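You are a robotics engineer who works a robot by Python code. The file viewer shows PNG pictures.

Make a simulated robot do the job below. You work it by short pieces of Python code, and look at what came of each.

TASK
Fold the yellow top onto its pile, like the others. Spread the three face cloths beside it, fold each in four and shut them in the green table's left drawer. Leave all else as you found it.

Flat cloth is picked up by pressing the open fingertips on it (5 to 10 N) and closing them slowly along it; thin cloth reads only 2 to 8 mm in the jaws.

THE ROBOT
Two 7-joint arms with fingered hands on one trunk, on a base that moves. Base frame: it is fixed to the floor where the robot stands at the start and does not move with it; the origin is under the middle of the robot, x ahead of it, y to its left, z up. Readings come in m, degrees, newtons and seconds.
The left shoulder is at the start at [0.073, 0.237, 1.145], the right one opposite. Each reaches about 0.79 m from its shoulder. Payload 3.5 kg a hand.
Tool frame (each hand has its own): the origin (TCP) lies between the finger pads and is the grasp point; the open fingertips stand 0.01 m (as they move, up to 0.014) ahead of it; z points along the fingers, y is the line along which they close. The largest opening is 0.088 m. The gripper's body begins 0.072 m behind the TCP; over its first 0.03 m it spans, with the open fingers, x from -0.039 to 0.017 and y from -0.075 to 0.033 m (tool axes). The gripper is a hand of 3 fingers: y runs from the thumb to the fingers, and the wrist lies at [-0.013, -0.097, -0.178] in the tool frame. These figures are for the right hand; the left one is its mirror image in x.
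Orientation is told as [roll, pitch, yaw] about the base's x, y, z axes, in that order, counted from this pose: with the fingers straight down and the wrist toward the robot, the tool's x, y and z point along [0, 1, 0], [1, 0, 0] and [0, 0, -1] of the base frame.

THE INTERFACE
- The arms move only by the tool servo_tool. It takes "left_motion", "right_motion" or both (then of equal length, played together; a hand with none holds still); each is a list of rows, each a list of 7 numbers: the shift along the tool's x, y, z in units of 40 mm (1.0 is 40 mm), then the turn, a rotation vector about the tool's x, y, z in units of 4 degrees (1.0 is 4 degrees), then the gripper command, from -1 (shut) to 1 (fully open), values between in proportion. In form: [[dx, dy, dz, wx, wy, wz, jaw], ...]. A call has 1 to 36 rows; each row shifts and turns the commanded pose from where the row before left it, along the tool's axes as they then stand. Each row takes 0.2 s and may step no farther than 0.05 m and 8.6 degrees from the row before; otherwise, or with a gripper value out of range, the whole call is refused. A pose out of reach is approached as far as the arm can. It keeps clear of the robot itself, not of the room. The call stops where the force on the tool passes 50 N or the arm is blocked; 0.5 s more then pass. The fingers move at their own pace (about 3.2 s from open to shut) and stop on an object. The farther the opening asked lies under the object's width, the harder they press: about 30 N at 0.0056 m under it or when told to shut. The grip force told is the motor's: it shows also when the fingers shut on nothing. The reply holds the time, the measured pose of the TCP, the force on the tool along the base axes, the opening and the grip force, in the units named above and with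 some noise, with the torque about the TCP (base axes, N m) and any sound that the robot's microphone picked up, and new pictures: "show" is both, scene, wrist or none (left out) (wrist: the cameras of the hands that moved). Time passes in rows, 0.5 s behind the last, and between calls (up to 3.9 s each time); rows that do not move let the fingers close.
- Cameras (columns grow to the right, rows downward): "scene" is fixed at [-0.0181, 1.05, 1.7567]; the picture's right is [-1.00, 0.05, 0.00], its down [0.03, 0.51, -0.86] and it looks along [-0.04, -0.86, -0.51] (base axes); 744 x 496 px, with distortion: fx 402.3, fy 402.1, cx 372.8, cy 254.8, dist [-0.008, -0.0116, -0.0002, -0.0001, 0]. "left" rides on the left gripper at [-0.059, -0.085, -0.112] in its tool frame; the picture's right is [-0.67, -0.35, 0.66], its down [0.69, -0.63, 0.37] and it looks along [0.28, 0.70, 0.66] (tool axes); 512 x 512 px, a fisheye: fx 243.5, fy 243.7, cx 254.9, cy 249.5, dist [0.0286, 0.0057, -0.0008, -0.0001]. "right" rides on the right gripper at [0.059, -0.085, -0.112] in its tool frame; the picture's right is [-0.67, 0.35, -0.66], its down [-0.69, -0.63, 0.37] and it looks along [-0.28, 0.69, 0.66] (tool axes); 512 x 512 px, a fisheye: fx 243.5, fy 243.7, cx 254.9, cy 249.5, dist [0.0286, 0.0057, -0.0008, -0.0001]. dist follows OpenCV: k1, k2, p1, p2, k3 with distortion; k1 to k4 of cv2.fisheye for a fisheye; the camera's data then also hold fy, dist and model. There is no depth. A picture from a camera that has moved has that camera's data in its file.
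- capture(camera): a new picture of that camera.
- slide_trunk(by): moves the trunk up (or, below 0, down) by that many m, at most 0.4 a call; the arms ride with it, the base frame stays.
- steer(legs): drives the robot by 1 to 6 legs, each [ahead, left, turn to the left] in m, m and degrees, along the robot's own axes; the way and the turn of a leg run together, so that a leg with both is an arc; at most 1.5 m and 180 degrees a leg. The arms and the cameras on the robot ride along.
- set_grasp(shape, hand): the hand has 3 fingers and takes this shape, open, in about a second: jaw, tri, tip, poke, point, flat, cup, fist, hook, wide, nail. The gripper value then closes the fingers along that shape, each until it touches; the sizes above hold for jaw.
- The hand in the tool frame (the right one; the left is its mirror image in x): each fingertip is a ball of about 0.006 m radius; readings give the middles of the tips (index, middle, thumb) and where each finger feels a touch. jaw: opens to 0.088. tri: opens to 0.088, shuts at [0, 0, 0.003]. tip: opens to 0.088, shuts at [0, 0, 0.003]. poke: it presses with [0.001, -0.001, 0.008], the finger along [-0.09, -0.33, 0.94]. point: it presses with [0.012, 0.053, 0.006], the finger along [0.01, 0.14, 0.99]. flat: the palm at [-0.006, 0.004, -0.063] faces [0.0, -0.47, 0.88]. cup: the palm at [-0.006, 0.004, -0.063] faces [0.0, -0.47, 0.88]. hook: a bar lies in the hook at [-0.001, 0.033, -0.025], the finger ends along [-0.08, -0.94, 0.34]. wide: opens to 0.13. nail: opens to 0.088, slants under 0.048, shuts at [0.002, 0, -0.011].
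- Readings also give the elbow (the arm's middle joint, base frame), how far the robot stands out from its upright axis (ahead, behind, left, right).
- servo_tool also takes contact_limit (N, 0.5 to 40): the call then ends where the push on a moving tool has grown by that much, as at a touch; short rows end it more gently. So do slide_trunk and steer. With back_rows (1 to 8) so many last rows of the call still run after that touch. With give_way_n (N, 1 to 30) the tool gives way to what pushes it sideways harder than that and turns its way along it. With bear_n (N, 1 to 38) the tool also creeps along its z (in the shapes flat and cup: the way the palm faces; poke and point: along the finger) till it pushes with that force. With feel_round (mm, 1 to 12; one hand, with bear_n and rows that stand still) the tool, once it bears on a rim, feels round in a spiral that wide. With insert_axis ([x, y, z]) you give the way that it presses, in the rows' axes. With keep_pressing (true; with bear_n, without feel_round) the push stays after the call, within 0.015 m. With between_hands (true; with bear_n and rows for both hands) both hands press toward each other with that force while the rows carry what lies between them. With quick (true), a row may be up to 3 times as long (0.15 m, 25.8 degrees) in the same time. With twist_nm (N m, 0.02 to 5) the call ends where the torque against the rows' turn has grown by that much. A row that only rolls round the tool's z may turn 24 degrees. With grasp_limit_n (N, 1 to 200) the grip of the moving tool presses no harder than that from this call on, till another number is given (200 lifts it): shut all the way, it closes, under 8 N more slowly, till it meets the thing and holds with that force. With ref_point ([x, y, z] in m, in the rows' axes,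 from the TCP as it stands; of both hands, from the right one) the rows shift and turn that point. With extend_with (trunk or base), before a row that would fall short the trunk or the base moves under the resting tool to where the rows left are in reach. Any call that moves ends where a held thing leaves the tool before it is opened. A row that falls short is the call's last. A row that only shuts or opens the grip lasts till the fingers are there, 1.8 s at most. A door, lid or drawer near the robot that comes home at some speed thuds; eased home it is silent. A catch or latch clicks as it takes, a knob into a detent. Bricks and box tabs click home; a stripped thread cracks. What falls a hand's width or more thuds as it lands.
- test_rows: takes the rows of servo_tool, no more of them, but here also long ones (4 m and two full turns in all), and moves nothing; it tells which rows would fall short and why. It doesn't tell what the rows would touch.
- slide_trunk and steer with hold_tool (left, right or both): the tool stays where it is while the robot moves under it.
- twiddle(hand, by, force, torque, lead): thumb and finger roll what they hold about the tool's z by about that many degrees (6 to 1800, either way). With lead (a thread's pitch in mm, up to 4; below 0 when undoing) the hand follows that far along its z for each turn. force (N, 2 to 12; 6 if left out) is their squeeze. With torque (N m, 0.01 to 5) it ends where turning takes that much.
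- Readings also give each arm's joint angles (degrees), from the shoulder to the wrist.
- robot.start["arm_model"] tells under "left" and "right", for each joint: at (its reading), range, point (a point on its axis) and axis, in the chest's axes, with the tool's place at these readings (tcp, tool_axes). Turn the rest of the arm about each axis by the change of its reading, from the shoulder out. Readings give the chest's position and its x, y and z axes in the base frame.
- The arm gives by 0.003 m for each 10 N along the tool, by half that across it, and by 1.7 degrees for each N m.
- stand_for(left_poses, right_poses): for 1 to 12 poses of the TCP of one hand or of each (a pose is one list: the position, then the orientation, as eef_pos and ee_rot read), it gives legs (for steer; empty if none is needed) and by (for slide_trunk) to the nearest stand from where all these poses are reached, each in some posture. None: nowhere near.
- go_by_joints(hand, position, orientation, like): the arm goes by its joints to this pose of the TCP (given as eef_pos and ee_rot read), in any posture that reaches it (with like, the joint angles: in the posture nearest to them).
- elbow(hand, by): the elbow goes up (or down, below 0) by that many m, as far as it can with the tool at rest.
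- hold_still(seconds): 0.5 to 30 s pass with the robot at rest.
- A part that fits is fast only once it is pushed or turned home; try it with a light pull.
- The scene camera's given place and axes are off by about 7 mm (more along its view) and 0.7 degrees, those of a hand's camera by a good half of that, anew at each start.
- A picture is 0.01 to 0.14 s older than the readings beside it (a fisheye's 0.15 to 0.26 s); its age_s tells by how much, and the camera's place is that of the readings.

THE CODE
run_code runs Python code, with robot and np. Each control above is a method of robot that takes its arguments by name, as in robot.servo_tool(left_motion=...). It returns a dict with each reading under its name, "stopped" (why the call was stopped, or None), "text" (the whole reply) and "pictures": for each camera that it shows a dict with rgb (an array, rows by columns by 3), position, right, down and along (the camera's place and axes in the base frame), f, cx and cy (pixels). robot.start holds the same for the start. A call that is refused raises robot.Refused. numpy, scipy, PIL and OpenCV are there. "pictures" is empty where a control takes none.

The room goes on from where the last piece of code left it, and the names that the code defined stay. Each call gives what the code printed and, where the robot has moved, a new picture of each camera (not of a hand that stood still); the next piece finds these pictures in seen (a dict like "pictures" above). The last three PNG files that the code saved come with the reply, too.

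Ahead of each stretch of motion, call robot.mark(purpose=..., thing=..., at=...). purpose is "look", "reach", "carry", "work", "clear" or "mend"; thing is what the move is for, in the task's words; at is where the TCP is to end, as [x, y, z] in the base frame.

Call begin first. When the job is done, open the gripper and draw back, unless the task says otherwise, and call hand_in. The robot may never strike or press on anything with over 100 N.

Request:
begin()

```text
The code runs in /workdir/runs/start0.
clock: 0.0
left_eef_pos: [0.5352, 0.1668, 0.8944]
left_ee_rot: [0.0, 0.1, 0.1]
left_ft_force: [0.0, 0.0, 0.0]
left_ft_torque: [0.0, 0.0, 0.0]
left_width: 0.0877
left_finger_force: 0.0
left_shape: jaw
left_fingertips: [[-0.0048, 0.0485, 0.0013], [0.0097, 0.05, 0.0028], [0.0001, -0.0507, 0.0013]]
left_joint angles: [61.9, 55.5, -54.8, 112.6, 69.0, -94.3, 96.3]
left_elbow: [0.292, 0.429, 1.063]
right_eef_pos: [0.473, -0.3104, 0.8457]
right_ee_rot: [-0.1, -0.1, 0.0]
right_ft_force: [0.0, 0.0, 0.0]
right_ft_torque: [0.0, 0.0, 0.0]
right_width: 0.0877
right_finger_force: 0.2
right_shape: jaw
right_fingertips: [[0.0051, 0.049, 0.0019], [-0.0091, 0.0495, 0.0028], [-0.0002, -0.0498, 0.001]]
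right_joint angles: [36.1, 78.7, -44.2, 121.5, -158.6, 68.3, -136.6]
right_elbow: [0.171, -0.518, 1.086]
trunk travel left (down, up): [-0.219, 0.235]
robot x, y, heading: [-0.0008, -0.002, -0.1]
stands out: [0.6, 0.23, 0.5, 0.59]
chest position: [0.0177, -0.0006, 1.1421]
chest axes: [[0.9888, 0.0001, -0.1495], [0.0, 1.0, 0.0005], [0.1495, -0.0005, 0.9888]]
at 0 s; pictures: scene, right, left
```

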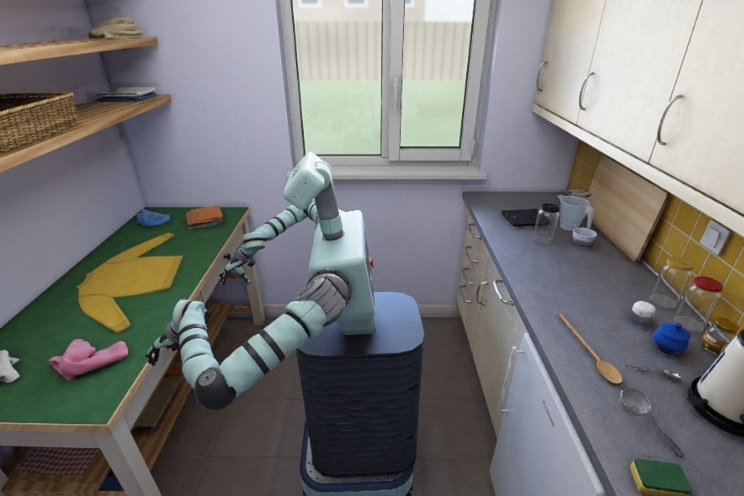

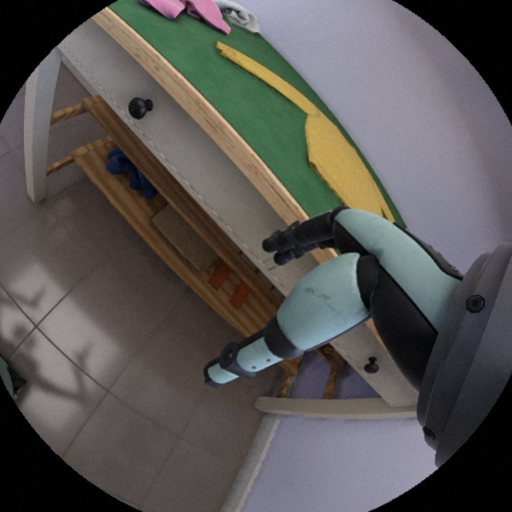

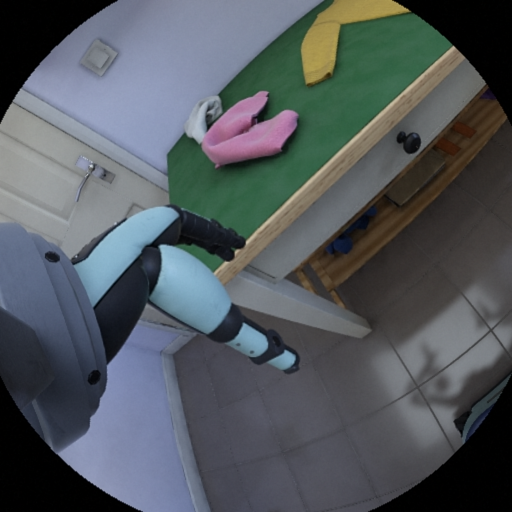

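```python
from PIL import Image
import cv2, os, json
print(robot.start.keys())
print(robot.start['pictures'].keys())
for k,v in robot.start['pictures'].items():
    print(k,{a:(b if a!='rgb' else b.shape) for a,b in v.items()})
print(robot.start['arm_model'])
print([m for m in dir(robot) if not m.startswith('_')])
sc=robot.start['pictures']['scene']['rgb']
im=Image.fromarray(sc).crop((0,180,290,496)).resize((290*4,316*4),Image.LANCZOS); im.save('a.png')
im=Image.fromarray(sc).crop((100,190,270,290)).resize((170*7,100*7),Image.LANCZOS); im.save('b.png')
print(os.listdir('.'))
```

```text
dict_keys(['stopped', 'text', 'clock', 'left_eef_pos', 'left_ee_rot', 'left_ft_force', 'left_ft_torque', 'left_width', 'left_finger_force', 'left_shape', 'left_fingertips', 'left_joint angles', 'left_elbow', 'right_eef_pos', 'right_ee_rot', 'right_ft_force', 'right_ft_torque', 'right_width', 'right_finger_force', 'right_shape', 'right_fingertips', 'right_joint angles', 'right_elbow', 'trunk travel left (down, up)', 'robot x, y, heading', 'stands out', 'chest position', 'chest axes', 'pictures', 'arm_model'])
dict_keys(['scene', 'right', 'left'])
scene {'position': array([-0.0181,  1.05  ,  1.7567]), 'right': array([-0.9987,  0.0515,  0.    ]), 'down': array([ 0.0263,  0.5098, -0.8599]), 'along': array([-0.0443, -0.8588, -0.5105]), 'f': 402.3, 'cx': 372.8, 'cy': 254.8, 'fy': 402.1, 'dist': array([-0.008 , -0.0116, -0.0002, -0.0001,  0.    ]), 'model': 'radial', 'age_s': 0.098, 'rgb': (496, 744, 3)}
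right {'position': array([ 0.3881, -0.2511,  0.9577]), 'right': array([ 0.3478, -0.6687,  0.6572]), 'down': array([-0.6298, -0.6858, -0.3646]), 'along': array([ 0.6945, -0.2871, -0.6598]), 'f': 243.5, 'cx': 254.9, 'cy': 249.5, 'fy': 243.7, 'dist': array([ 0.0286,  0.0057, -0.0008, -0.0001]), 'model': 'fisheye', 'age_s': 0.223, 'rgb': (512, 512, 3)}
left {'position': array([0.45  , 0.1076, 1.0068]), 'right': array([-0.3496, -0.6705, -0.6544]), 'down': array([-0.6303,  0.685 , -0.3652]), 'along': array([ 0.6932,  0.2849, -0.6621]), 'f': 243.5, 'cx': 254.9, 'cy': 249.5, 'fy': 243.7, 'dist': array([ 0.0286,  0.0057, -0.0008, -0.0001]), 'model': 'fisheye', 'age_s': 0.194, 'rgb': (512, 512, 3)}
{'left': {'at': [61.9, 55.55, -54.83, 112.65, 68.98, -94.34, 96.31], 'range': [[-66.0, 170.0], [-23.0, 147.0], [-147.0, 147.0], [2.0, 144.0], [-164.0, 164.0], [-164.0, 164.0], [-172.0, 172.0]], 'point': [[0.0364, 0.1736, 0.0007], [0.0539, 0.2379, 0.0108], [0.1165, 0.3013, -0.0043], [0.2832, 0.4293, -0.0376], [0.3459, 0.3571, -0.0295], [0.423, 0.1805, -0.0044], [0.4623, 0.1805, -0.0428]], 'axis': [[0.0008, -0.9555, -0.295], [0.4684, -0.2603, 0.8443], [-0.6923, -0.7019, 0.1677], [-0.0667, -0.1691, -0.9833], [-0.3966, 0.9088, -0.1294], [-0.9592, 0.0938, -0.2669], [-0.7158, -0.0001, 0.6983]], 'slides': [False, False, False, False, False, False, False], 'tcp': [0.5457, 0.1678, -0.1654], 'tool_axes': [[-0.0011, 1.0, -0.001], [0.9885, 0.0012, 0.1514], [0.1514, -0.0008, -0.9885]]}, 'right': {'at': [36.08, 78.7, -44.15, 121.48, -158.57, 68.26, -136.63], 'range': [[-66.0, 170.0], [-23.0, 147.0], [-147.0, 147.0], [2.0, 144.0], [-164.0, 164.0], [-164.0, 164.0], [-172.0, 172.0]], 'point': [[0.0364, -0.1724, 0.0009], [0.0481, -0.2387, 0.0046], [0.0735, -0.3248, -0.0051], [0.1599, -0.5173, -0.0324], [0.241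, -0.4677, -0.0452], [0.3684, -0.3218, -0.0616], [0.4079, -0.3219, -0.0999]], 'axis': [[-0.001, -0.9552, 0.296], [-0.8065, -0.1743, -0.5649], [0.2811, -0.9537, -0.1072], [0.1886, -0.0546, 0.9805], [0.6556, 0.7503, -0.0843], [-0.0554, 0.6278, -0.7764], [0.7174, -0.0016, -0.6967]], 'slides': [False, False, False, False, False, False, False], 'tcp': [0.4915, -0.3095, -0.2225], 'tool_axes': [[0.0, 1.0, -0.0022], [0.9881, 0.0003, 0.1536], [0.1536, -0.0022, -0.9881]]}}
['Refused', 'start']
['now.json', '.link', '.new', 'a.png', '.mark', '.shown', 'printed.txt', 'pics', 'b.png']
at 0 s; pictures: a.png, b.png
```

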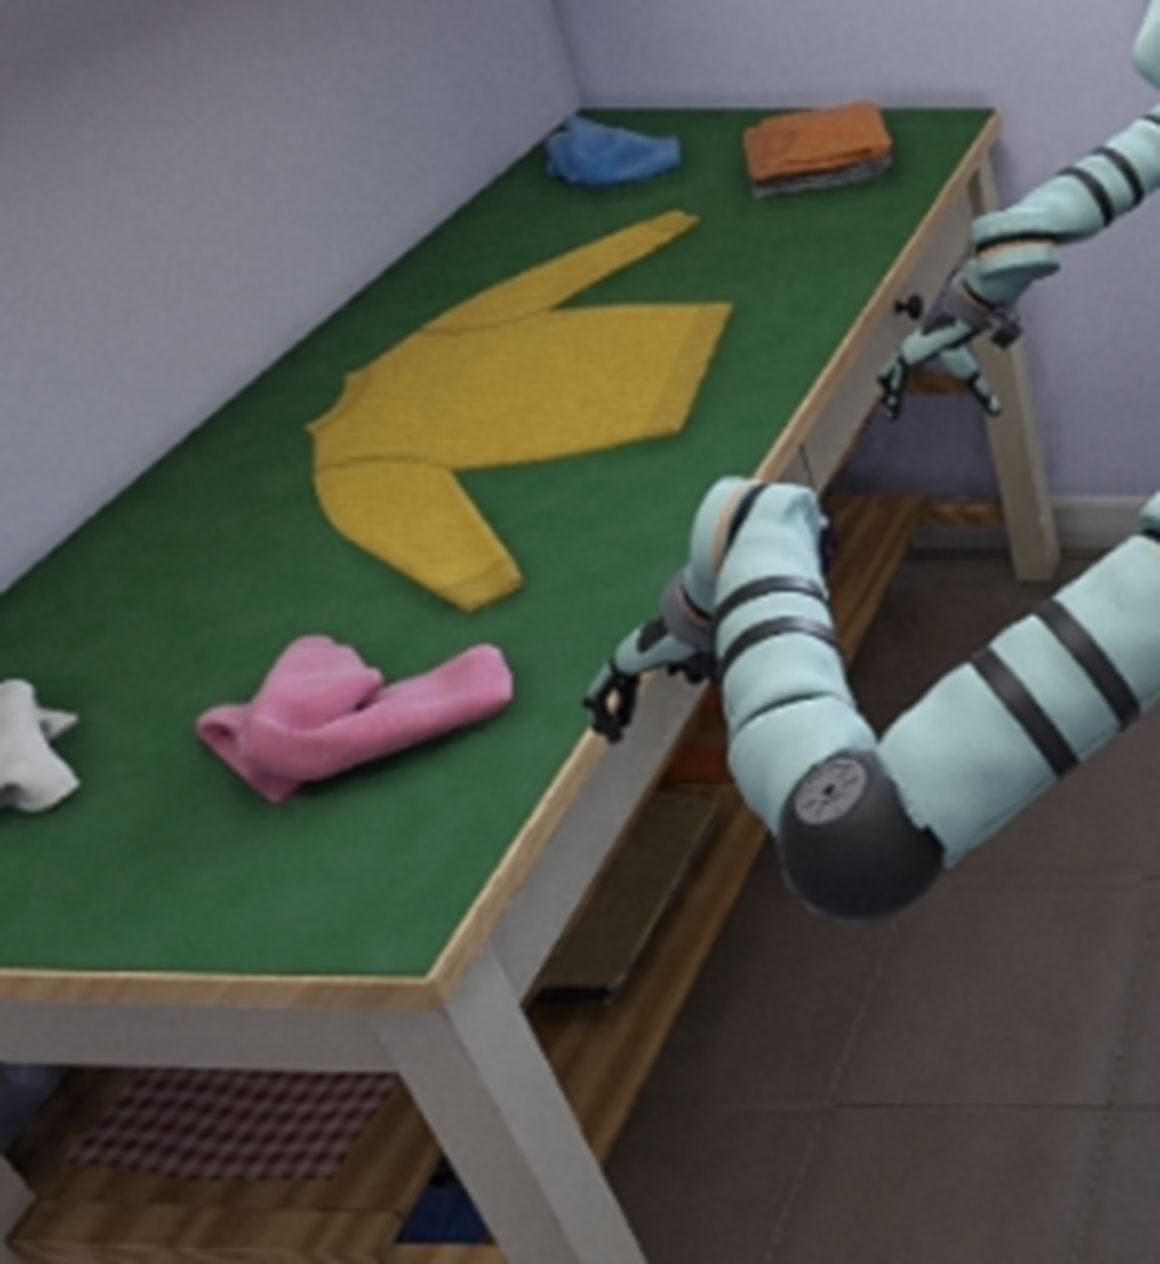

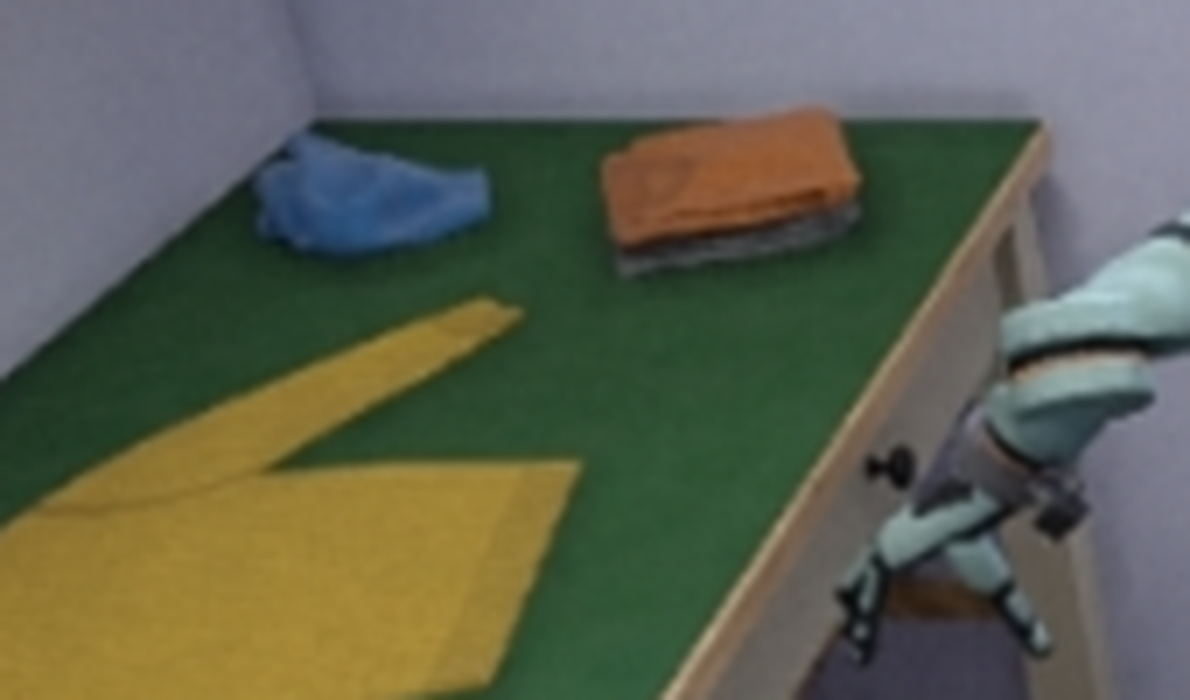

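```python
from scipy.spatial.transform import Rotation as Rot
def camR(c): return np.array([c['right'],c['down'],c['along']],float).T
def K(c): return np.array([[c['f'],0,c['cx']],[0,c.get('fy',c['f']),c['cy']],[0,0,1.]])
def ray(c,uv):
    uv=np.array(uv,float).reshape(-1,2)
    if c['model']=='fisheye':
        x=(uv[:,0]-c['cx'])/c['f']; y=(uv[:,1]-c['cy'])/c['fy']
        td=np.hypot(x,y); th=td.copy(); k=c['dist']
        for i in range(20):
            th=td/(1+k[0]*th**2+k[1]*th**4+k[2]*th**6+k[3]*th**8)
        s=np.sin(th)/np.maximum(td,1e-9)
        d=np.stack([x*s,y*s,np.cos(th)],1)
    else:
        p=cv2.undistortPoints(uv.reshape(-1,1,2),K(c),np.array(c['dist'])).reshape(-1,2)
        d=np.c_[p,np.ones(len(p))]; d/=np.linalg.norm(d,axis=1)[:,None]
    return d@camR(c).T
def proj(c,P):
    P=np.array(P,float).reshape(-1,3)
    q=(P-np.array(c['position']))@camR(c)
    k=c['dist']
    if c['model']=='fisheye':
        r=np.hypot(q[:,0],q[:,1]); th=np.arctan2(r,q[:,2])
        td=th*(1+k[0]*th**2+k[1]*th**4+k[2]*th**6+k[3]*th**8)
        s=td/np.maximum(r,1e-9)
        return np.stack([c['cx']+c['f']*q[:,0]*s,c['cy']+c['fy']*q[:,1]*s],1)
    x=q[:,0]/q[:,2]; y=q[:,1]/q[:,2]; r2=x*x+y*y
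    rad=1+k[0]*r2+k[1]*r2**2+k[4]*r2**3
    xd=x*rad+2*k[2]*x*y+k[3]*(r2+2*x*x); yd=y*rad+k[2]*(r2+2*y*y)+2*k[3]*x*y
    return np.stack([c['cx']+c['f']*xd,c['cy']+c['fy']*yd],1)
def onz(c,uv,z):
    d=ray(c,uv); p=np.array(c['position']); t=(z-p[2])/d[:,2]
    return p+d*t[:,None]
def tri(obs):
    A=np.zeros((3,3)); b=np.zeros(3)
    for c,uv in obs:
        d=ray(c,uv)[0]; M=np.eye(3)-np.outer(d,d); A+=M; b+=M@np.array(c['position'])
    p=np.linalg.solve(A,b)
    res=[np.linalg.norm(np.cross(p-np.array(c['position']),ray(c,uv)[0])) for c,uv in obs]
    return p,np.round(res,4)
def zoom(c,box,s,name,grid=0):
    rgb=c['rgb'] if isinstance(c,dict) else c
    im=Image.fromarray(rgb).crop(box).resize(((box[2]-box[0])*s,(box[3]-box[1])*s),Image.BICUBIC)
    a=np.array(im).copy()
    if grid:
        for u in range((box[0]//grid+1)*grid,box[2],grid):
            x=int((u-box[0]+.5)*s); cv2.line(a,(x,0),(x,12),(255,255,0),1); cv2.putText(a,str(u),(x-12,24),0,.4,(255,255,0),1)
        for v in range((box[1]//grid+1)*grid,box[3],grid):
            y=int((v-box[1]+.5)*s); cv2.line(a,(0,y),(12,y),(255,255,0),1); cv2.putText(a,str(v),(14,y+4),0,.4,(255,255,0),1)
    Image.fromarray(a).save(name)
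S0=robot.start['pictures']
zoom(S0['left'],(150,0,512,300),3,'a.png',20)
zoom(S0['right'],(40,0,440,400),3,'b.png',20)
np.set_printoptions(precision=4,suppress=True,linewidth=160)
```

```text
at 0 s; pictures: a.png, b.png
```

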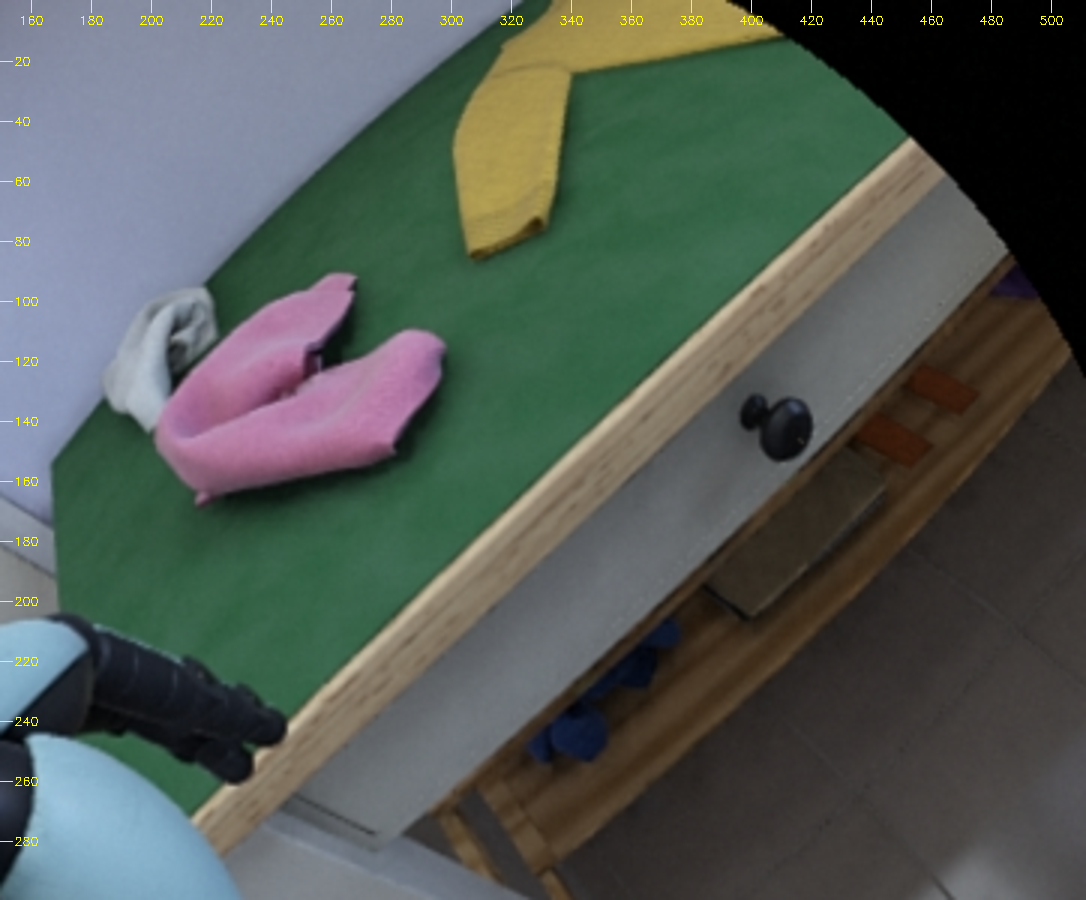

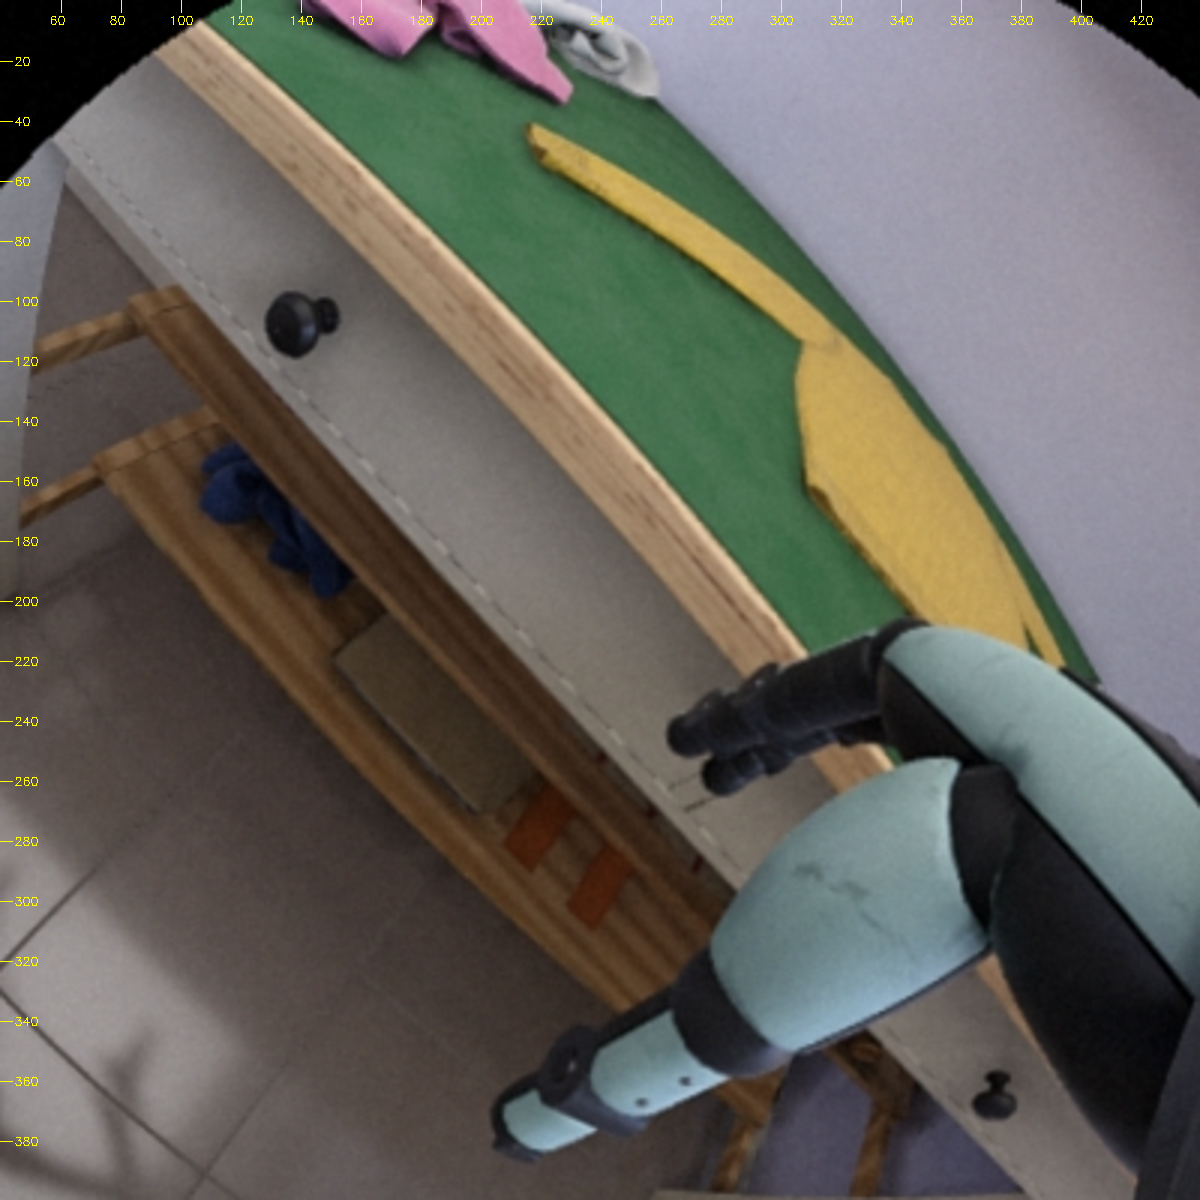

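```python
s,l,r=S0['scene'],S0['left'],S0['right']
print('cuff1',tri([(s,(117.5,332)),(l,(306,85)),(r,(216,42))]))
print('cuff2',tri([(s,(130,325)),(l,(331,76)),(r,(219,53))]))
print('armpit',tri([(s,(113,297)),(l,(340,24)),(r,(307,113))]))
print('hem l',tri([(s,(170,287)),(r,(309,162))]))
print('knobL',tri([(l,(411.5,142)),(r,(137,107.5))]))
print('knobL base',tri([(l,(401,137)),(r,(148,104.5))]))
print('knobR',tri([(s,(228,256.3)),(r,(371,367))]))
print('pink tip',tri([(l,(267,92)),(r,(229,33))]))
```

```text
cuff1 (array([ 0.8164, -0.0438,  0.8268]), array([0.0096, 0.0096, 0.008 ]))
cuff2 (array([ 0.7874, -0.0766,  0.8252]), array([0.0077, 0.009 , 0.0062]))
armpit (array([ 0.9336, -0.2514,  0.8258]), array([0.0091, 0.0117, 0.009 ]))
hem l (array([ 0.7277, -0.3103,  0.8293]), array([0.0059, 0.0059]))
knobL (array([ 0.6705, -0.0725,  0.7205]), array([0.0005, 0.0005]))
knobL base (array([ 0.6938, -0.0735,  0.7199]), array([0.0006, 0.0006]))
knobR (array([ 0.594 , -0.6508,  0.7626]), array([0.0035, 0.0035]))
pink tip (array([ 0.9376, -0.0049,  0.8274]), array([0.0035, 0.0035]))
at 0 s; pictures: none, as the robot has not moved
```

```python
def ortho(c,z,xr=(0.55,1.35),yr=(-1.3,0.55),ppm=600,grid=0.1,name=None,marks=None):
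    # picture: up = +x, left = +y
    W=int((yr[1]-yr[0])*ppm); H=int((xr[1]-xr[0])*ppm)
    ys=yr[1]-(np.arange(W)+.5)/ppm; xs=xr[1]-(np.arange(H)+.5)/ppm
    X,Y=np.meshgrid(xs,ys,indexing='ij')
    P=np.stack([X.ravel(),Y.ravel(),np.full(X.size,z)],1)
    uv=proj(c,P).astype(np.float32)
    q=(P-np.array(c['position']))@camR(c)
    if c['model']!='fisheye': uv[q[:,2]<0.05]=-100
    o=cv2.remap(c['rgb'],uv[:,0].reshape(H,W),uv[:,1].reshape(H,W),cv2.INTER_CUBIC)
    if grid:
        ov=o.copy()
        for x in np.arange(np.ceil(xr[0]/grid)*grid,xr[1],grid):
            v=int((xr[1]-x)*ppm); cv2.line(ov,(0,v),(W,v),(255,255,255),1); cv2.putText(o,'%.2f'%x,(2,v-2),0,.4,(255,255,0),1); cv2.putText(ov,'%.2f'%x,(2,v-2),0,.4,(255,255,0),1)
        for y in np.arange(np.ceil(yr[0]/grid)*grid,yr[1],grid):
            u=int((yr[1]-y)*ppm); cv2.line(ov,(u,0),(u,H),(255,255,255),1); cv2.putText(o,'%.2f'%y,(u+2,12),0,.4,(255,255,0),1); cv2.putText(ov,'%.2f'%y,(u+2,12),0,.4,(255,255,0),1)
        o=cv2.addWeighted(o,.78,ov,.22,0)
    if marks is not None:
        for m in marks:
            cv2.circle(o,(int((yr[1]-m[1])*ppm),int((xr[1]-m[0])*ppm)),3,(255,0,0),-1)
    if name: Image.fromarray(o).save(name)
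    return o
ortho(s,0.82,xr=(0.45,1.35),name='a.png',ppm=800);ortho(l,0.82,xr=(0.45,1.35),name='b.png',ppm=800);ortho(r,0.82,xr=(0.45,1.35),name='c.png',ppm=800);
```

```text
at 0 s; pictures: a.png, b.png, c.png
```

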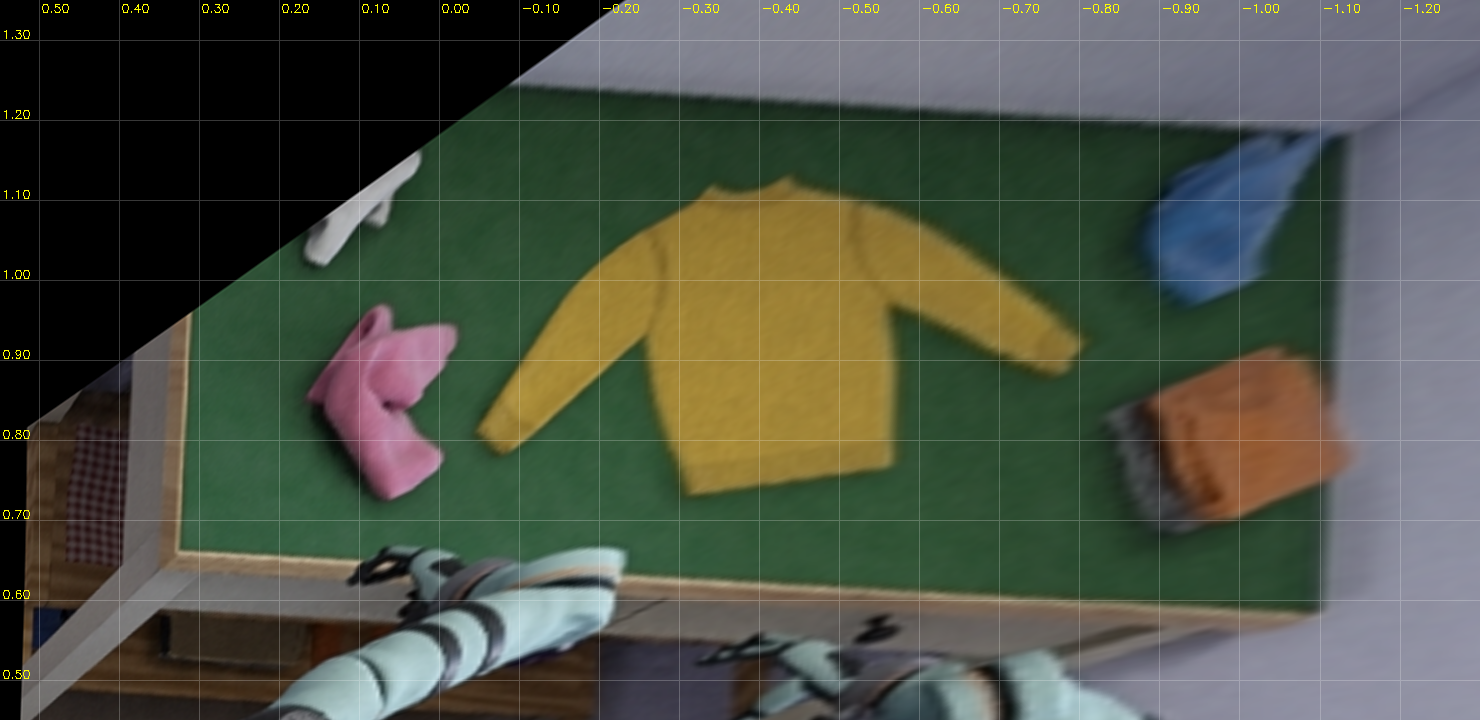

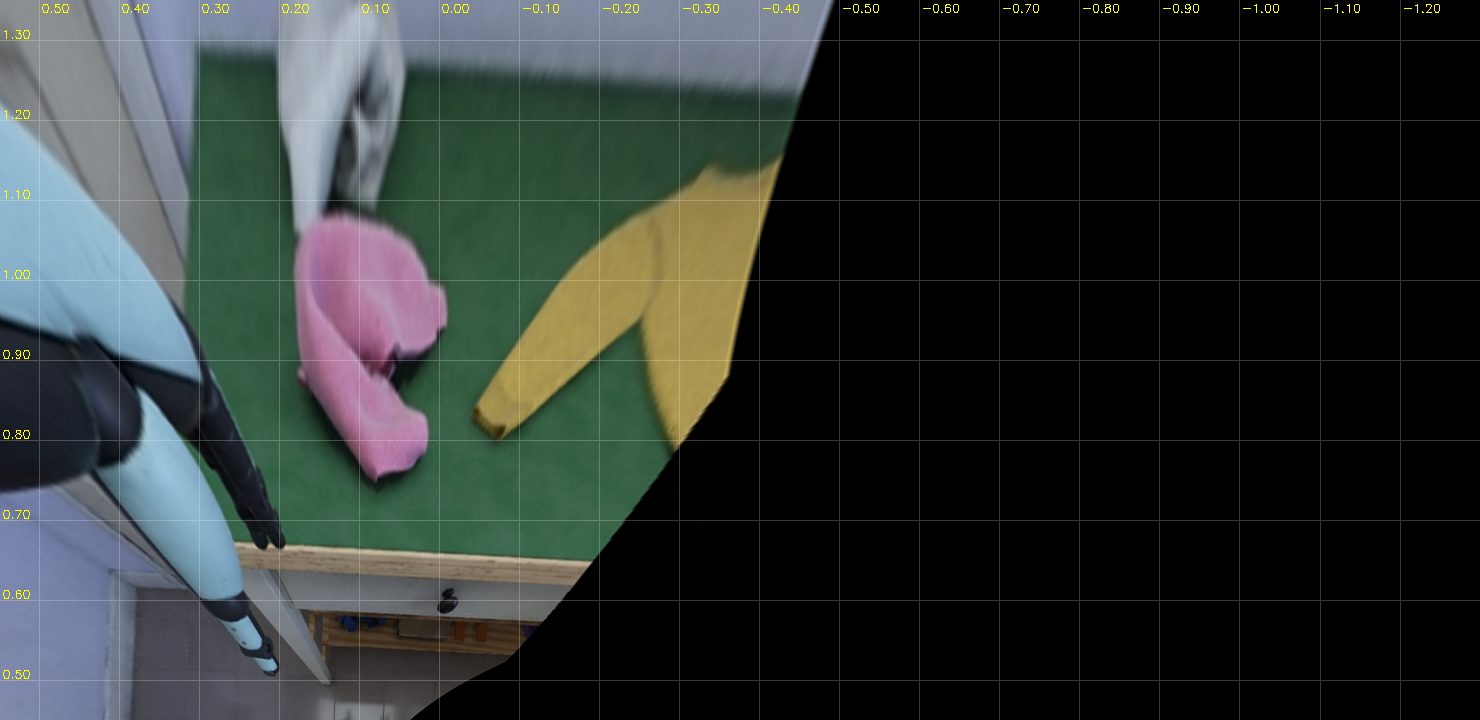

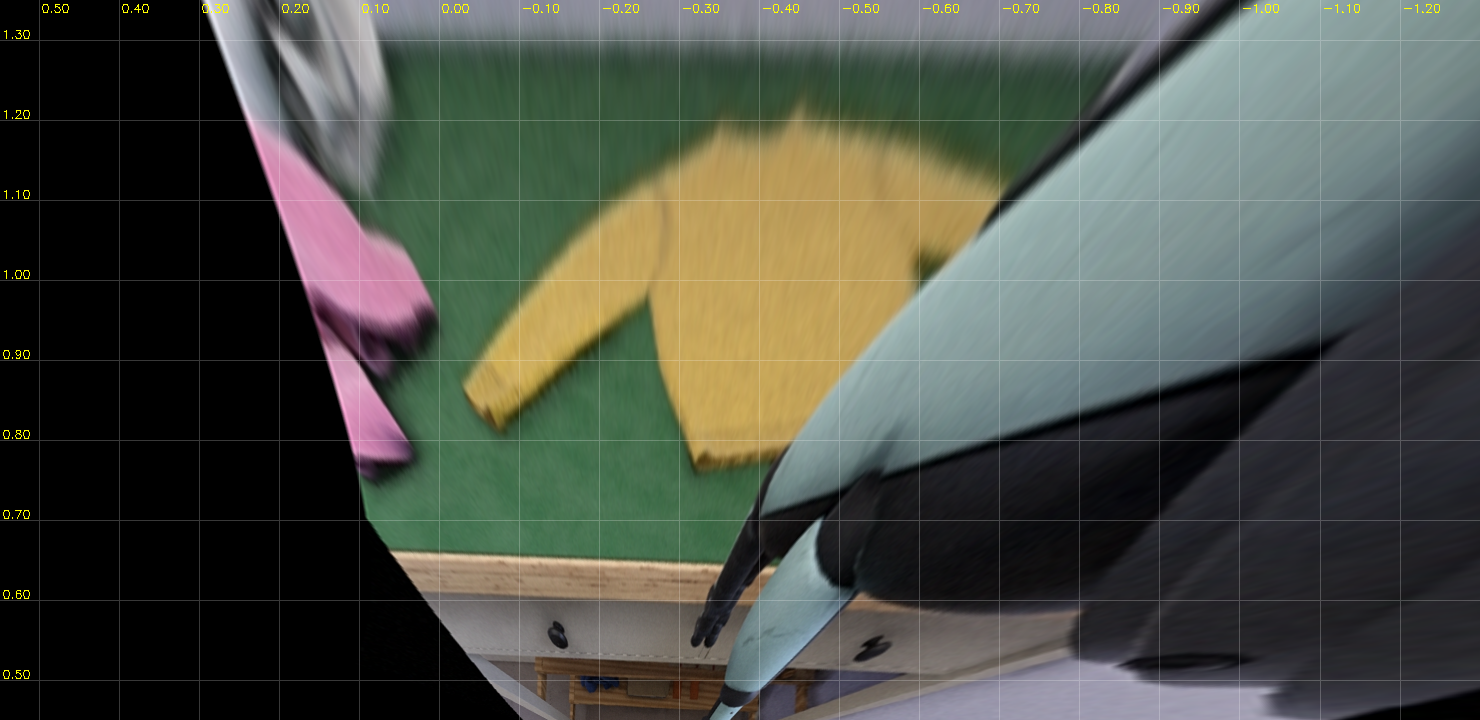

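```python
R0=np.array([[0,1,0],[1,0,0],[0,0,-1.]]).T
def rpy2R(rpy): return Rot.from_euler('xyz',rpy,degrees=True).as_matrix()@R0
def R2rpy(R): return Rot.from_matrix(R@R0.T).as_euler('xyz',degrees=True)
ST=dict(robot.start)
def upd(res):
    for k,v in res.items():
        if k!='pictures': ST[k]=v
    return res
def pose(h): return np.array(ST[h+'_eef_pos'],float),rpy2R(ST[h+'_ee_rot'])
# column size from the scene picture
for z in (0.75,0.8,0.85,0.9):
    print(z,onz(s,[(299,355),(423,350),(414,293),(372,293)],z).round(3).tolist())
print(onz(s,[(303,470),(412,480)],0.3))
for yaw in (0,8):
  for pit in (0,-15,-30):
    print(yaw,pit,robot.stand_for(left_poses=[[1.07,-0.27,0.83,0,pit,yaw],[0.74,-0.31,0.83,0,0,yaw]],right_poses=[[1.1,-0.52,0.83,0,pit,yaw],[0.77,-0.56,0.83,0,0,yaw]]))
zoom(s,(170,195,240,235),14,'a.png',10)
zoom(s,(270,180,450,496),3,'b.png',20)
```

```text
0.75 [[0.184, 0.021, 0.75], [-0.248, 0.019, 0.75], [-0.263, -0.319, 0.75], [-0.086, -0.328, 0.75]]
0.8 [[0.174, 0.072, 0.8], [-0.236, 0.07, 0.8], [-0.251, -0.251, 0.8], [-0.082, -0.259, 0.8]]
0.85 [[0.164, 0.123, 0.85], [-0.225, 0.121, 0.85], [-0.239, -0.183, 0.85], [-0.079, -0.191, 0.85]]
0.9 [[0.154, 0.174, 0.9], [-0.213, 0.173, 0.9], [-0.227, -0.115, 0.9], [-0.076, -0.122, 0.9]]
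[[ 0.1972  0.1606  0.3   ]
 [-0.2046  0.2191  0.3   ]]
0 0 {'stopped': None, 'text': 'legs: [[0.45, -0.15, 0.0], [0.0, 0.0, -15.0]]\nby: -0.1', 'legs': [[0.45, -0.15, 0.0], [0.0, 0.0, -15.0]], 'by': -0.1, 'pictures': {}}
0 -15 {'stopped': None, 'text': 'legs: [[0.45, -0.3, 0.0]]\nby: 0.0', 'legs': [[0.45, -0.3, 0.0]], 'by': 0.0, 'pictures': {}}
0 -30 {'stopped': None, 'text': 'legs: [[0.3, -0.3, 0.0]]\nby: -0.2', 'legs': [[0.3, -0.3, 0.0]], 'by': -0.2, 'pictures': {}}
8 0 {'stopped': None, 'text': 'legs: [[0.45, -0.225, 0.0], [0.0, 0.0, -15.0]]\nby: -0.1', 'legs': [[0.45, -0.225, 0.0], [0.0, 0.0, -15.0]], 'by': -0.1, 'pictures': {}}
8 -15 {'stopped': None, 'text': 'legs: [[0.45, -0.225, 0.0], [0.0, 0.0, -15.0]]\nby: -0.1', 'legs': [[0.45, -0.225, 0.0], [0.0, 0.0, -15.0]], 'by': -0.1, 'pictures': {}}
8 -30 {'stopped': None, 'text': 'legs: [[0.3, -0.375, 0.0]]\nby: -0.2', 'legs': [[0.3, -0.375, 0.0]], 'by': -0.2, 'pictures': {}}
at 0 s; pictures: scene, a.png, b.png
```

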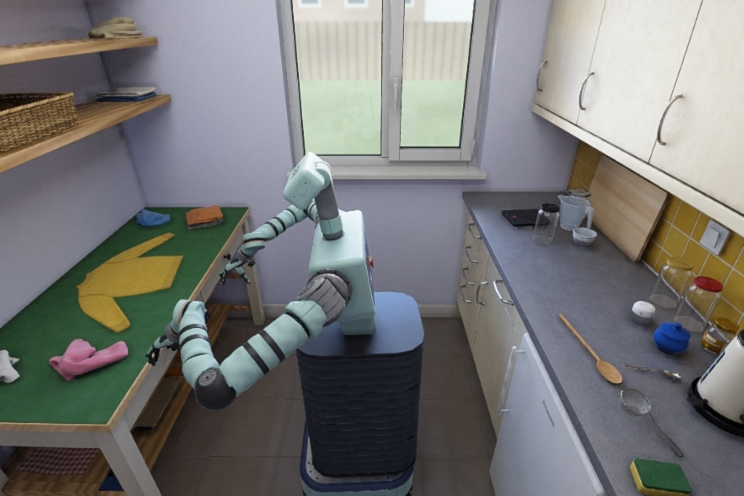

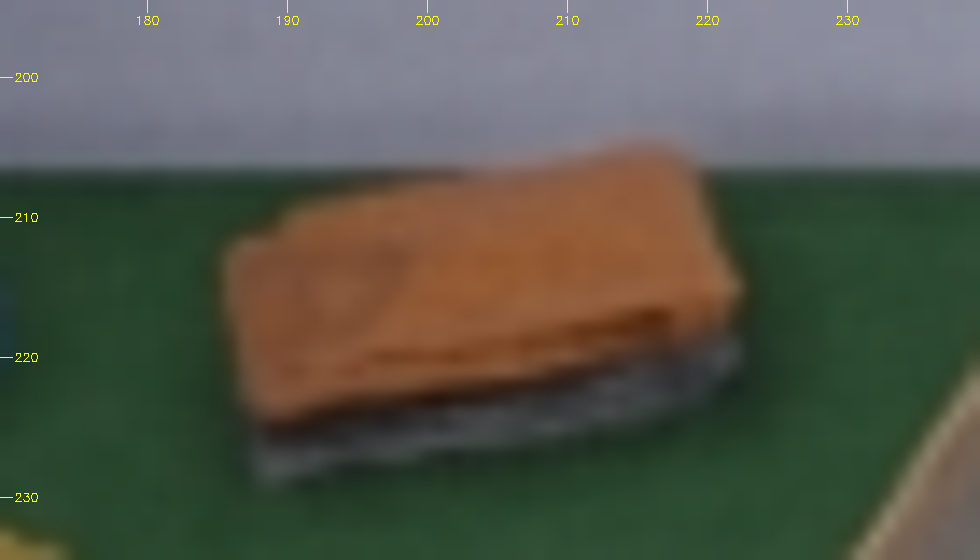

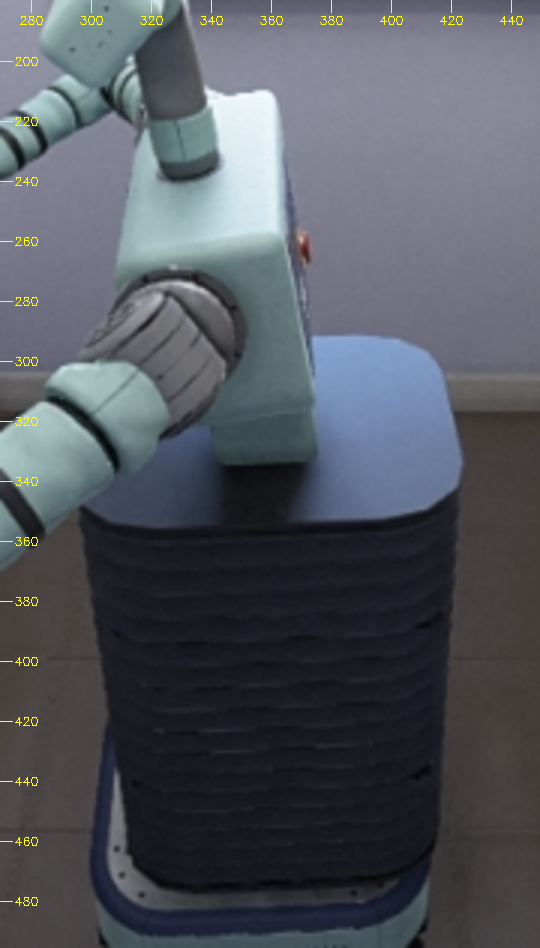

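```python
from scipy.spatial.transform import Slerp
from scipy.interpolate import PchipInterpolator
def jawcmd(w): return float(np.clip(2*w/0.088-1,-1,1))
JAW={'left':0.088,'right':0.088}
def rows_from(h,P,Rs,W,start=None):
    p,R=start if start is not None else pose(h)
    rows=[]
    for q,Q,w in zip(P,Rs,W):
        d=R.T@(np.array(q)-p); rv=Rot.from_matrix(R.T@Q).as_rotvec(degrees=True)
        rows.append([*(d/0.04),*(rv/4),jawcmd(w)]); p,R=np.array(q),Q
    return [[float(x) for x in r] for r in rows]
def curve(h,wps,start=None):
    # wps: (pos,rpy or R or None,width or None); gives a dense smooth curve
    p,R=start if start is not None else pose(h)
    P=[p];RR=[R];W=[JAW[h]]
    for w in wps:
        P.append(np.array(w[0],float) if w[0] is not None else P[-1])
        o=w[1] if len(w)>1 else None
        RR.append(RR[-1] if o is None else (np.array(o) if np.ndim(o)==2 else rpy2R(o)))
        W.append(W[-1] if len(w)<3 or w[2] is None else w[2])
    return np.array(P),RR,np.array(W)
def seglen(P,RR,step,rot):
    return np.array([max(np.linalg.norm(P[i+1]-P[i])/step,Rot.from_matrix(RR[i].T@RR[i+1]).magnitude()*57.3/rot,0.3) for i in range(len(P)-1)])
def plan(left=None,right=None,step=0.03,rot=6,n=None,ease=True):
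    cs={h:curve(h,w) for h,w in (('left',left),('right',right)) if w}
    Ls={h:seglen(c[0],c[1],step,rot) for h,c in cs.items()}
    if len(cs)==2 and len(Ls['left'])==len(Ls['right']):
        m=np.maximum(Ls['left'],Ls['right']); Ls={'left':m,'right':m}
    N=n or int(np.ceil(max(L.sum() for L in Ls.values())*(1.15 if ease else 1)))
    while True:
        out={};ok=True
        for h,(P,RR,W) in cs.items():
            t=np.r_[0,np.cumsum(Ls[h])]; t/=t[-1]
            u=np.arange(1,N+1)/N
            if ease: u=u-0.45*np.sin(2*np.pi*u)/(2*np.pi)
            u=np.clip(u,0,1)
            Pp=PchipInterpolator(t,P)(u); Rr=Slerp(t,Rot.from_matrix(np.array(RR)))(u).as_matrix(); Ww=np.interp(u,t,W)
            rows=rows_from(h,Pp,Rr,Ww); a=np.array(rows)
            if np.linalg.norm(a[:,:3],axis=1).max()*.04>0.049 or np.linalg.norm(a[:,3:6],axis=1).max()*4>8.4: ok=False
            out[h]=rows
        if ok: return out
        N+=1
def brief(res,hands=('left','right')):
    if res.get('stopped'): print('STOPPED:',res['stopped'])
    for h in hands:
        if h+'_eef_pos' in res:
            print(h[0].upper(),res[h+'_eef_pos'],res[h+'_ee_rot'],'F',res[h+'_ft_force'],'w',res[h+'_width'],'g',res[h+'_finger_force'],'elb',res.get(h+'_elbow'),'q',res.get(h+'_joint angles'))
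    ex=[k for k in res if k not in robot.start and k!='pictures']
    for k in ex: print('  ',k,':',res[k])
def run(rows,quiet=False,**kw):
    N=len(next(iter(rows.values()))); res=None
    nch=int(np.ceil(N/36)); sz=int(np.ceil(N/nch))
    for i in range(0,N,sz):
        a={h+'_motion':r[i:i+sz] for h,r in rows.items()}
        res=upd(robot.servo_tool(**a,**kw))
        if res['stopped']: break
    for h,r in rows.items(): JAW[h]=(r[-1][6]+1)*0.044
    if not quiet or res['stopped']: brief(res,list(rows))
    return res
def go(left=None,right=None,step=0.03,rot=6,n=None,ease=True,quiet=False,**kw):
    return run(plan(left,right,step,rot,n,ease),quiet,**kw)
def test(left=None,right=None,step=0.03,rot=6):
    rows=plan(left,right,step,rot); N=len(next(iter(rows.values())))
    if N>36: rows=plan(left,right,0.045,8,ease=False)
    r=robot.test_rows(**{h+'_motion':v[:36] for h,v in rows.items()}); print(N,r['text']); return r
CAMT={}
for h in ('left','right'):
    p,R=pose(h); c=S0[h]
    CAMT[h]=(R.T@(c['position']-p),R.T@camR(c))
def camat(h,p,rpy):
    R=rpy2R(rpy); c=dict(S0[h]); c['position']=np.array(p)+R@CAMT[h][0]; M=R@CAMT[h][1]
    c['right'],c['down'],c['along']=M.T; return c
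print('wall',onz(s,[(430,317),(300,317)],0.0))
print('low shelf',tri([(r,(72,153)),(l,(333,288))]))
print('pile',onz(s,[(185.5,212),(188,224),(222,216),(218,205)],0.875))
pile=np.array([[0.88,-0.95,0.87],[0.86,-0.8,0.87],[0.68,-0.85,0.87],[0.72,-1.0,0.87]])
topp=np.array([[0.735,-0.31,.83],[0.77,-0.565,.83],[1.1,-0.52,.83],[1.06,-0.265,.83],[0.8,-0.065,.83],[0.9,-0.79,.83]])
for p,o in (([0.8,-0.75,1.08],[0,0,10]),([0.74,-0.78,1.08],[0,0,0]),([0.76,-0.8,1.1],[0,0,-10])):
    c=camat('right',p,o); print(p,o,proj(c,pile).round().tolist(),proj(c,topp).round().tolist())
c=camat('left',[0.8,-0.1,1.08],[0,0,-25]); print(proj(c,topp).round().tolist())
```

```text
wall [[-0.5157 -1.0588  0.    ]
 [ 0.3656 -1.1042  0.    ]]
low shelf (array([0.8819, 0.2662, 0.1492]), array([0.0007, 0.0007]))
pile [[ 0.8638 -0.9231  0.875 ]
 [ 0.8019 -0.778   0.875 ]
 [ 0.6585 -0.8629  0.875 ]
 [ 0.7182 -1.0062  0.875 ]]
[0.8, -0.75, 1.08] [0, 0, 10] [[263.0, 379.0], [197.0, 327.0], [143.0, 448.0], [236.0, 474.0]] [[-27.0, 131.0], [46.0, 242.0], [179.0, 154.0], [111.0, 83.0], [-15.0, 54.0], [196.0, 309.0]]
[0.74, -0.78, 1.08] [0, 0, 0] [[266.0, 322.0], [200.0, 277.0], [165.0, 396.0], [254.0, 415.0]] [[-41.0, 128.0], [49.0, 217.0], [161.0, 125.0], [86.0, 67.0], [-43.0, 55.0], [196.0, 264.0]]
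[0.76, -0.8, 1.1] [0, 0, -10] [[244.0, 308.0], [170.0, 274.0], [153.0, 398.0], [243.0, 402.0]] [[-90.0, 165.0], [12.0, 240.0], [115.0, 120.0], [31.0, 71.0], [-103.0, 87.0], [166.0, 259.0]]
[[462.0, 216.0], [461.0, 102.0], [325.0, 119.0], [295.0, 203.0], [359.0, 353.0], [417.0, 51.0]]
at 0 s; pictures: none, as the robot has not moved
```

```python
robot.mark(purpose='reach',thing='yellow top',at=[0.80,-0.10,1.08])
go(left=[([0.42,0.30,1.08],[0,0,-22],0.045)],right=[([0.38,-0.37,1.10],[0,0,-15],0.045)])
res=upd(robot.steer(legs=[[0.38,-0.40,0]])); print(res['text'])
```

```text
L [0.4198, 0.3004, 1.0804] [0.1, -0.2, -22.1] F [-0.8, 1.3, 0.7] w 0.0442 g 0.1 elb [0.102, 0.52, 1.247] q [53.7, 109.7, -29.6, 128.6, 117.4, -65.0, 42.2]
R [0.3783, -0.3699, 1.1021] [0.0, 0.2, -14.8] F [-0.2, 1.6, -0.5] w 0.0442 g 0.1 elb [0.021, -0.474, 1.325] q [49.7, 133.3, -30.3, 134.8, -99.5, 62.7, -140.0]
   left joints allow a turn about the tool's z of : [70.0, -70.0]
   right joints allow a turn about the tool's z of : [320.0, -20.0]
clock: 7.1
left_eef_pos: [0.7991, -0.095, 1.0805]
left_ee_rot: [0.1, -0.2, -21.9]
left_ft_force: [-1.4, 0.6, 1.7]
left_ft_torque: [0.09, -0.18, -0.12]
left_width: 0.0442
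left_finger_force: 0.1
left_shape: jaw
left_fingertips: [[-0.0049, 0.0281, 0.0029], [0.0089, 0.0292, 0.0028], [-0.0001, -0.0296, 0.0021]]
left_joint angles: [53.7, 109.7, -29.6, 128.6, 117.4, -65.0, 42.2]
left_elbow: [0.481, 0.125, 1.247]
right_eef_pos: [0.7588, -0.7652, 1.1018]
right_ee_rot: [0.0, 0.2, -14.7]
right_ft_force: [-0.3, -0.9, -0.2]
right_ft_torque: [-0.01, -0.17, 0.09]
right_width: 0.0445
right_finger_force: 0.0
right_shape: jaw
right_fingertips: [[0.0052, 0.0283, 0.0044], [-0.0091, 0.0277, 0.0035], [-0.0001, -0.0288, 0.0023]]
right_joint angles: [49.7, 133.3, -30.3, 134.8, -99.4, 62.7, -140.0]
right_elbow: [0.401, -0.87, 1.3249]
trunk travel left (down, up): [-0.219, 0.235]
robot x, y, heading: [0.3749, -0.3952, 0.0]
stands out: [0.48, 0.24, 0.6, 0.55]
chest position: [0.3959, -0.396, 1.1422]
chest axes: [[0.9889, 0.0017, -0.1483], [-0.0017, 1.0, 0.0002], [0.1483, 0.0001, 0.9889]]
at 7 s; pictures: scene, right, left
```

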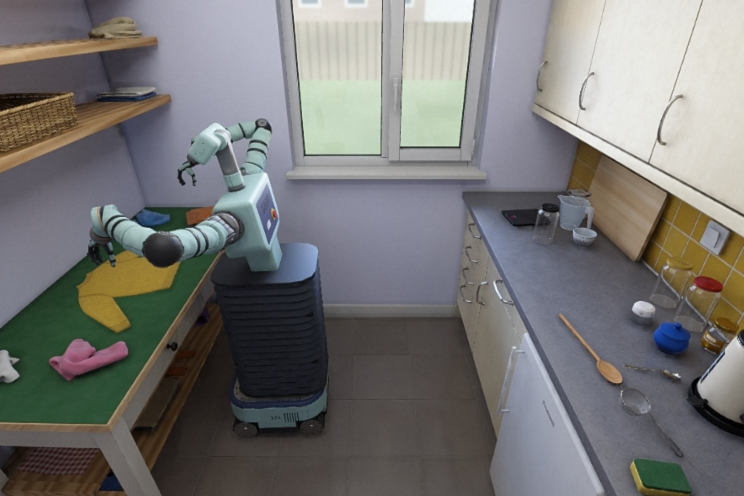

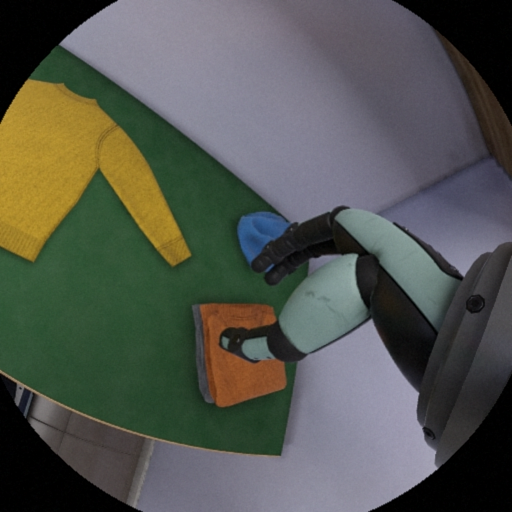

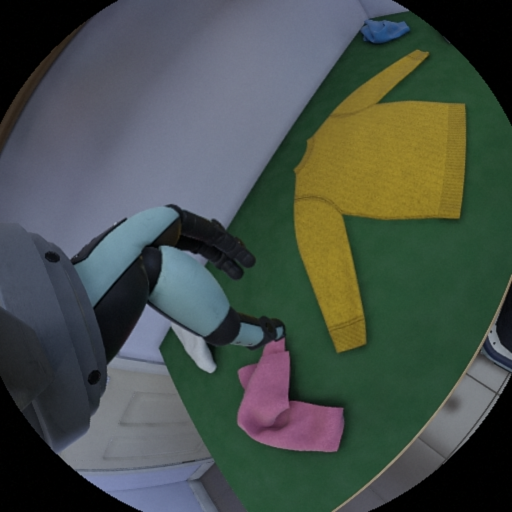

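```python
S1=dict(seen)
def avgcap(cam,n=4):
    cs=[robot.capture(camera=cam)['pictures'][cam] for i in range(n)]
    c=dict(cs[-1]); c['rgb']=np.mean([k['rgb'].astype(float) for k in cs],0).round().astype(np.uint8); return c
l1,r1=avgcap('left'),avgcap('right'); s1=avgcap('scene')
zoom(r1,(170,280,310,420),7,'a.png',10)
a=ortho(l1,0.825,xr=(0.6,1.25),yr=(-1.15,0.25),ppm=1000); b=ortho(r1,0.825,xr=(0.6,1.25),yr=(-1.15,0.25),ppm=1000)
Image.fromarray(np.vstack([a,b])).save('b.png')
print(tri([(l1,(465,103)),(r1,(33,262))]),tri([(l1,(380,103)),(r1,(100,168))]),tri([(l1,(428,53)),(r1,(174,266))]))
```

```text
(array([ 0.7855, -0.5745,  0.8172]), array([0.0049, 0.0049])) (array([ 0.9947, -0.5674,  0.8172]), array([0.002, 0.002])) (array([ 0.9077, -0.7893,  0.8138]), array([0.0038, 0.0038]))
at 7 s; pictures: a.png, b.png
```

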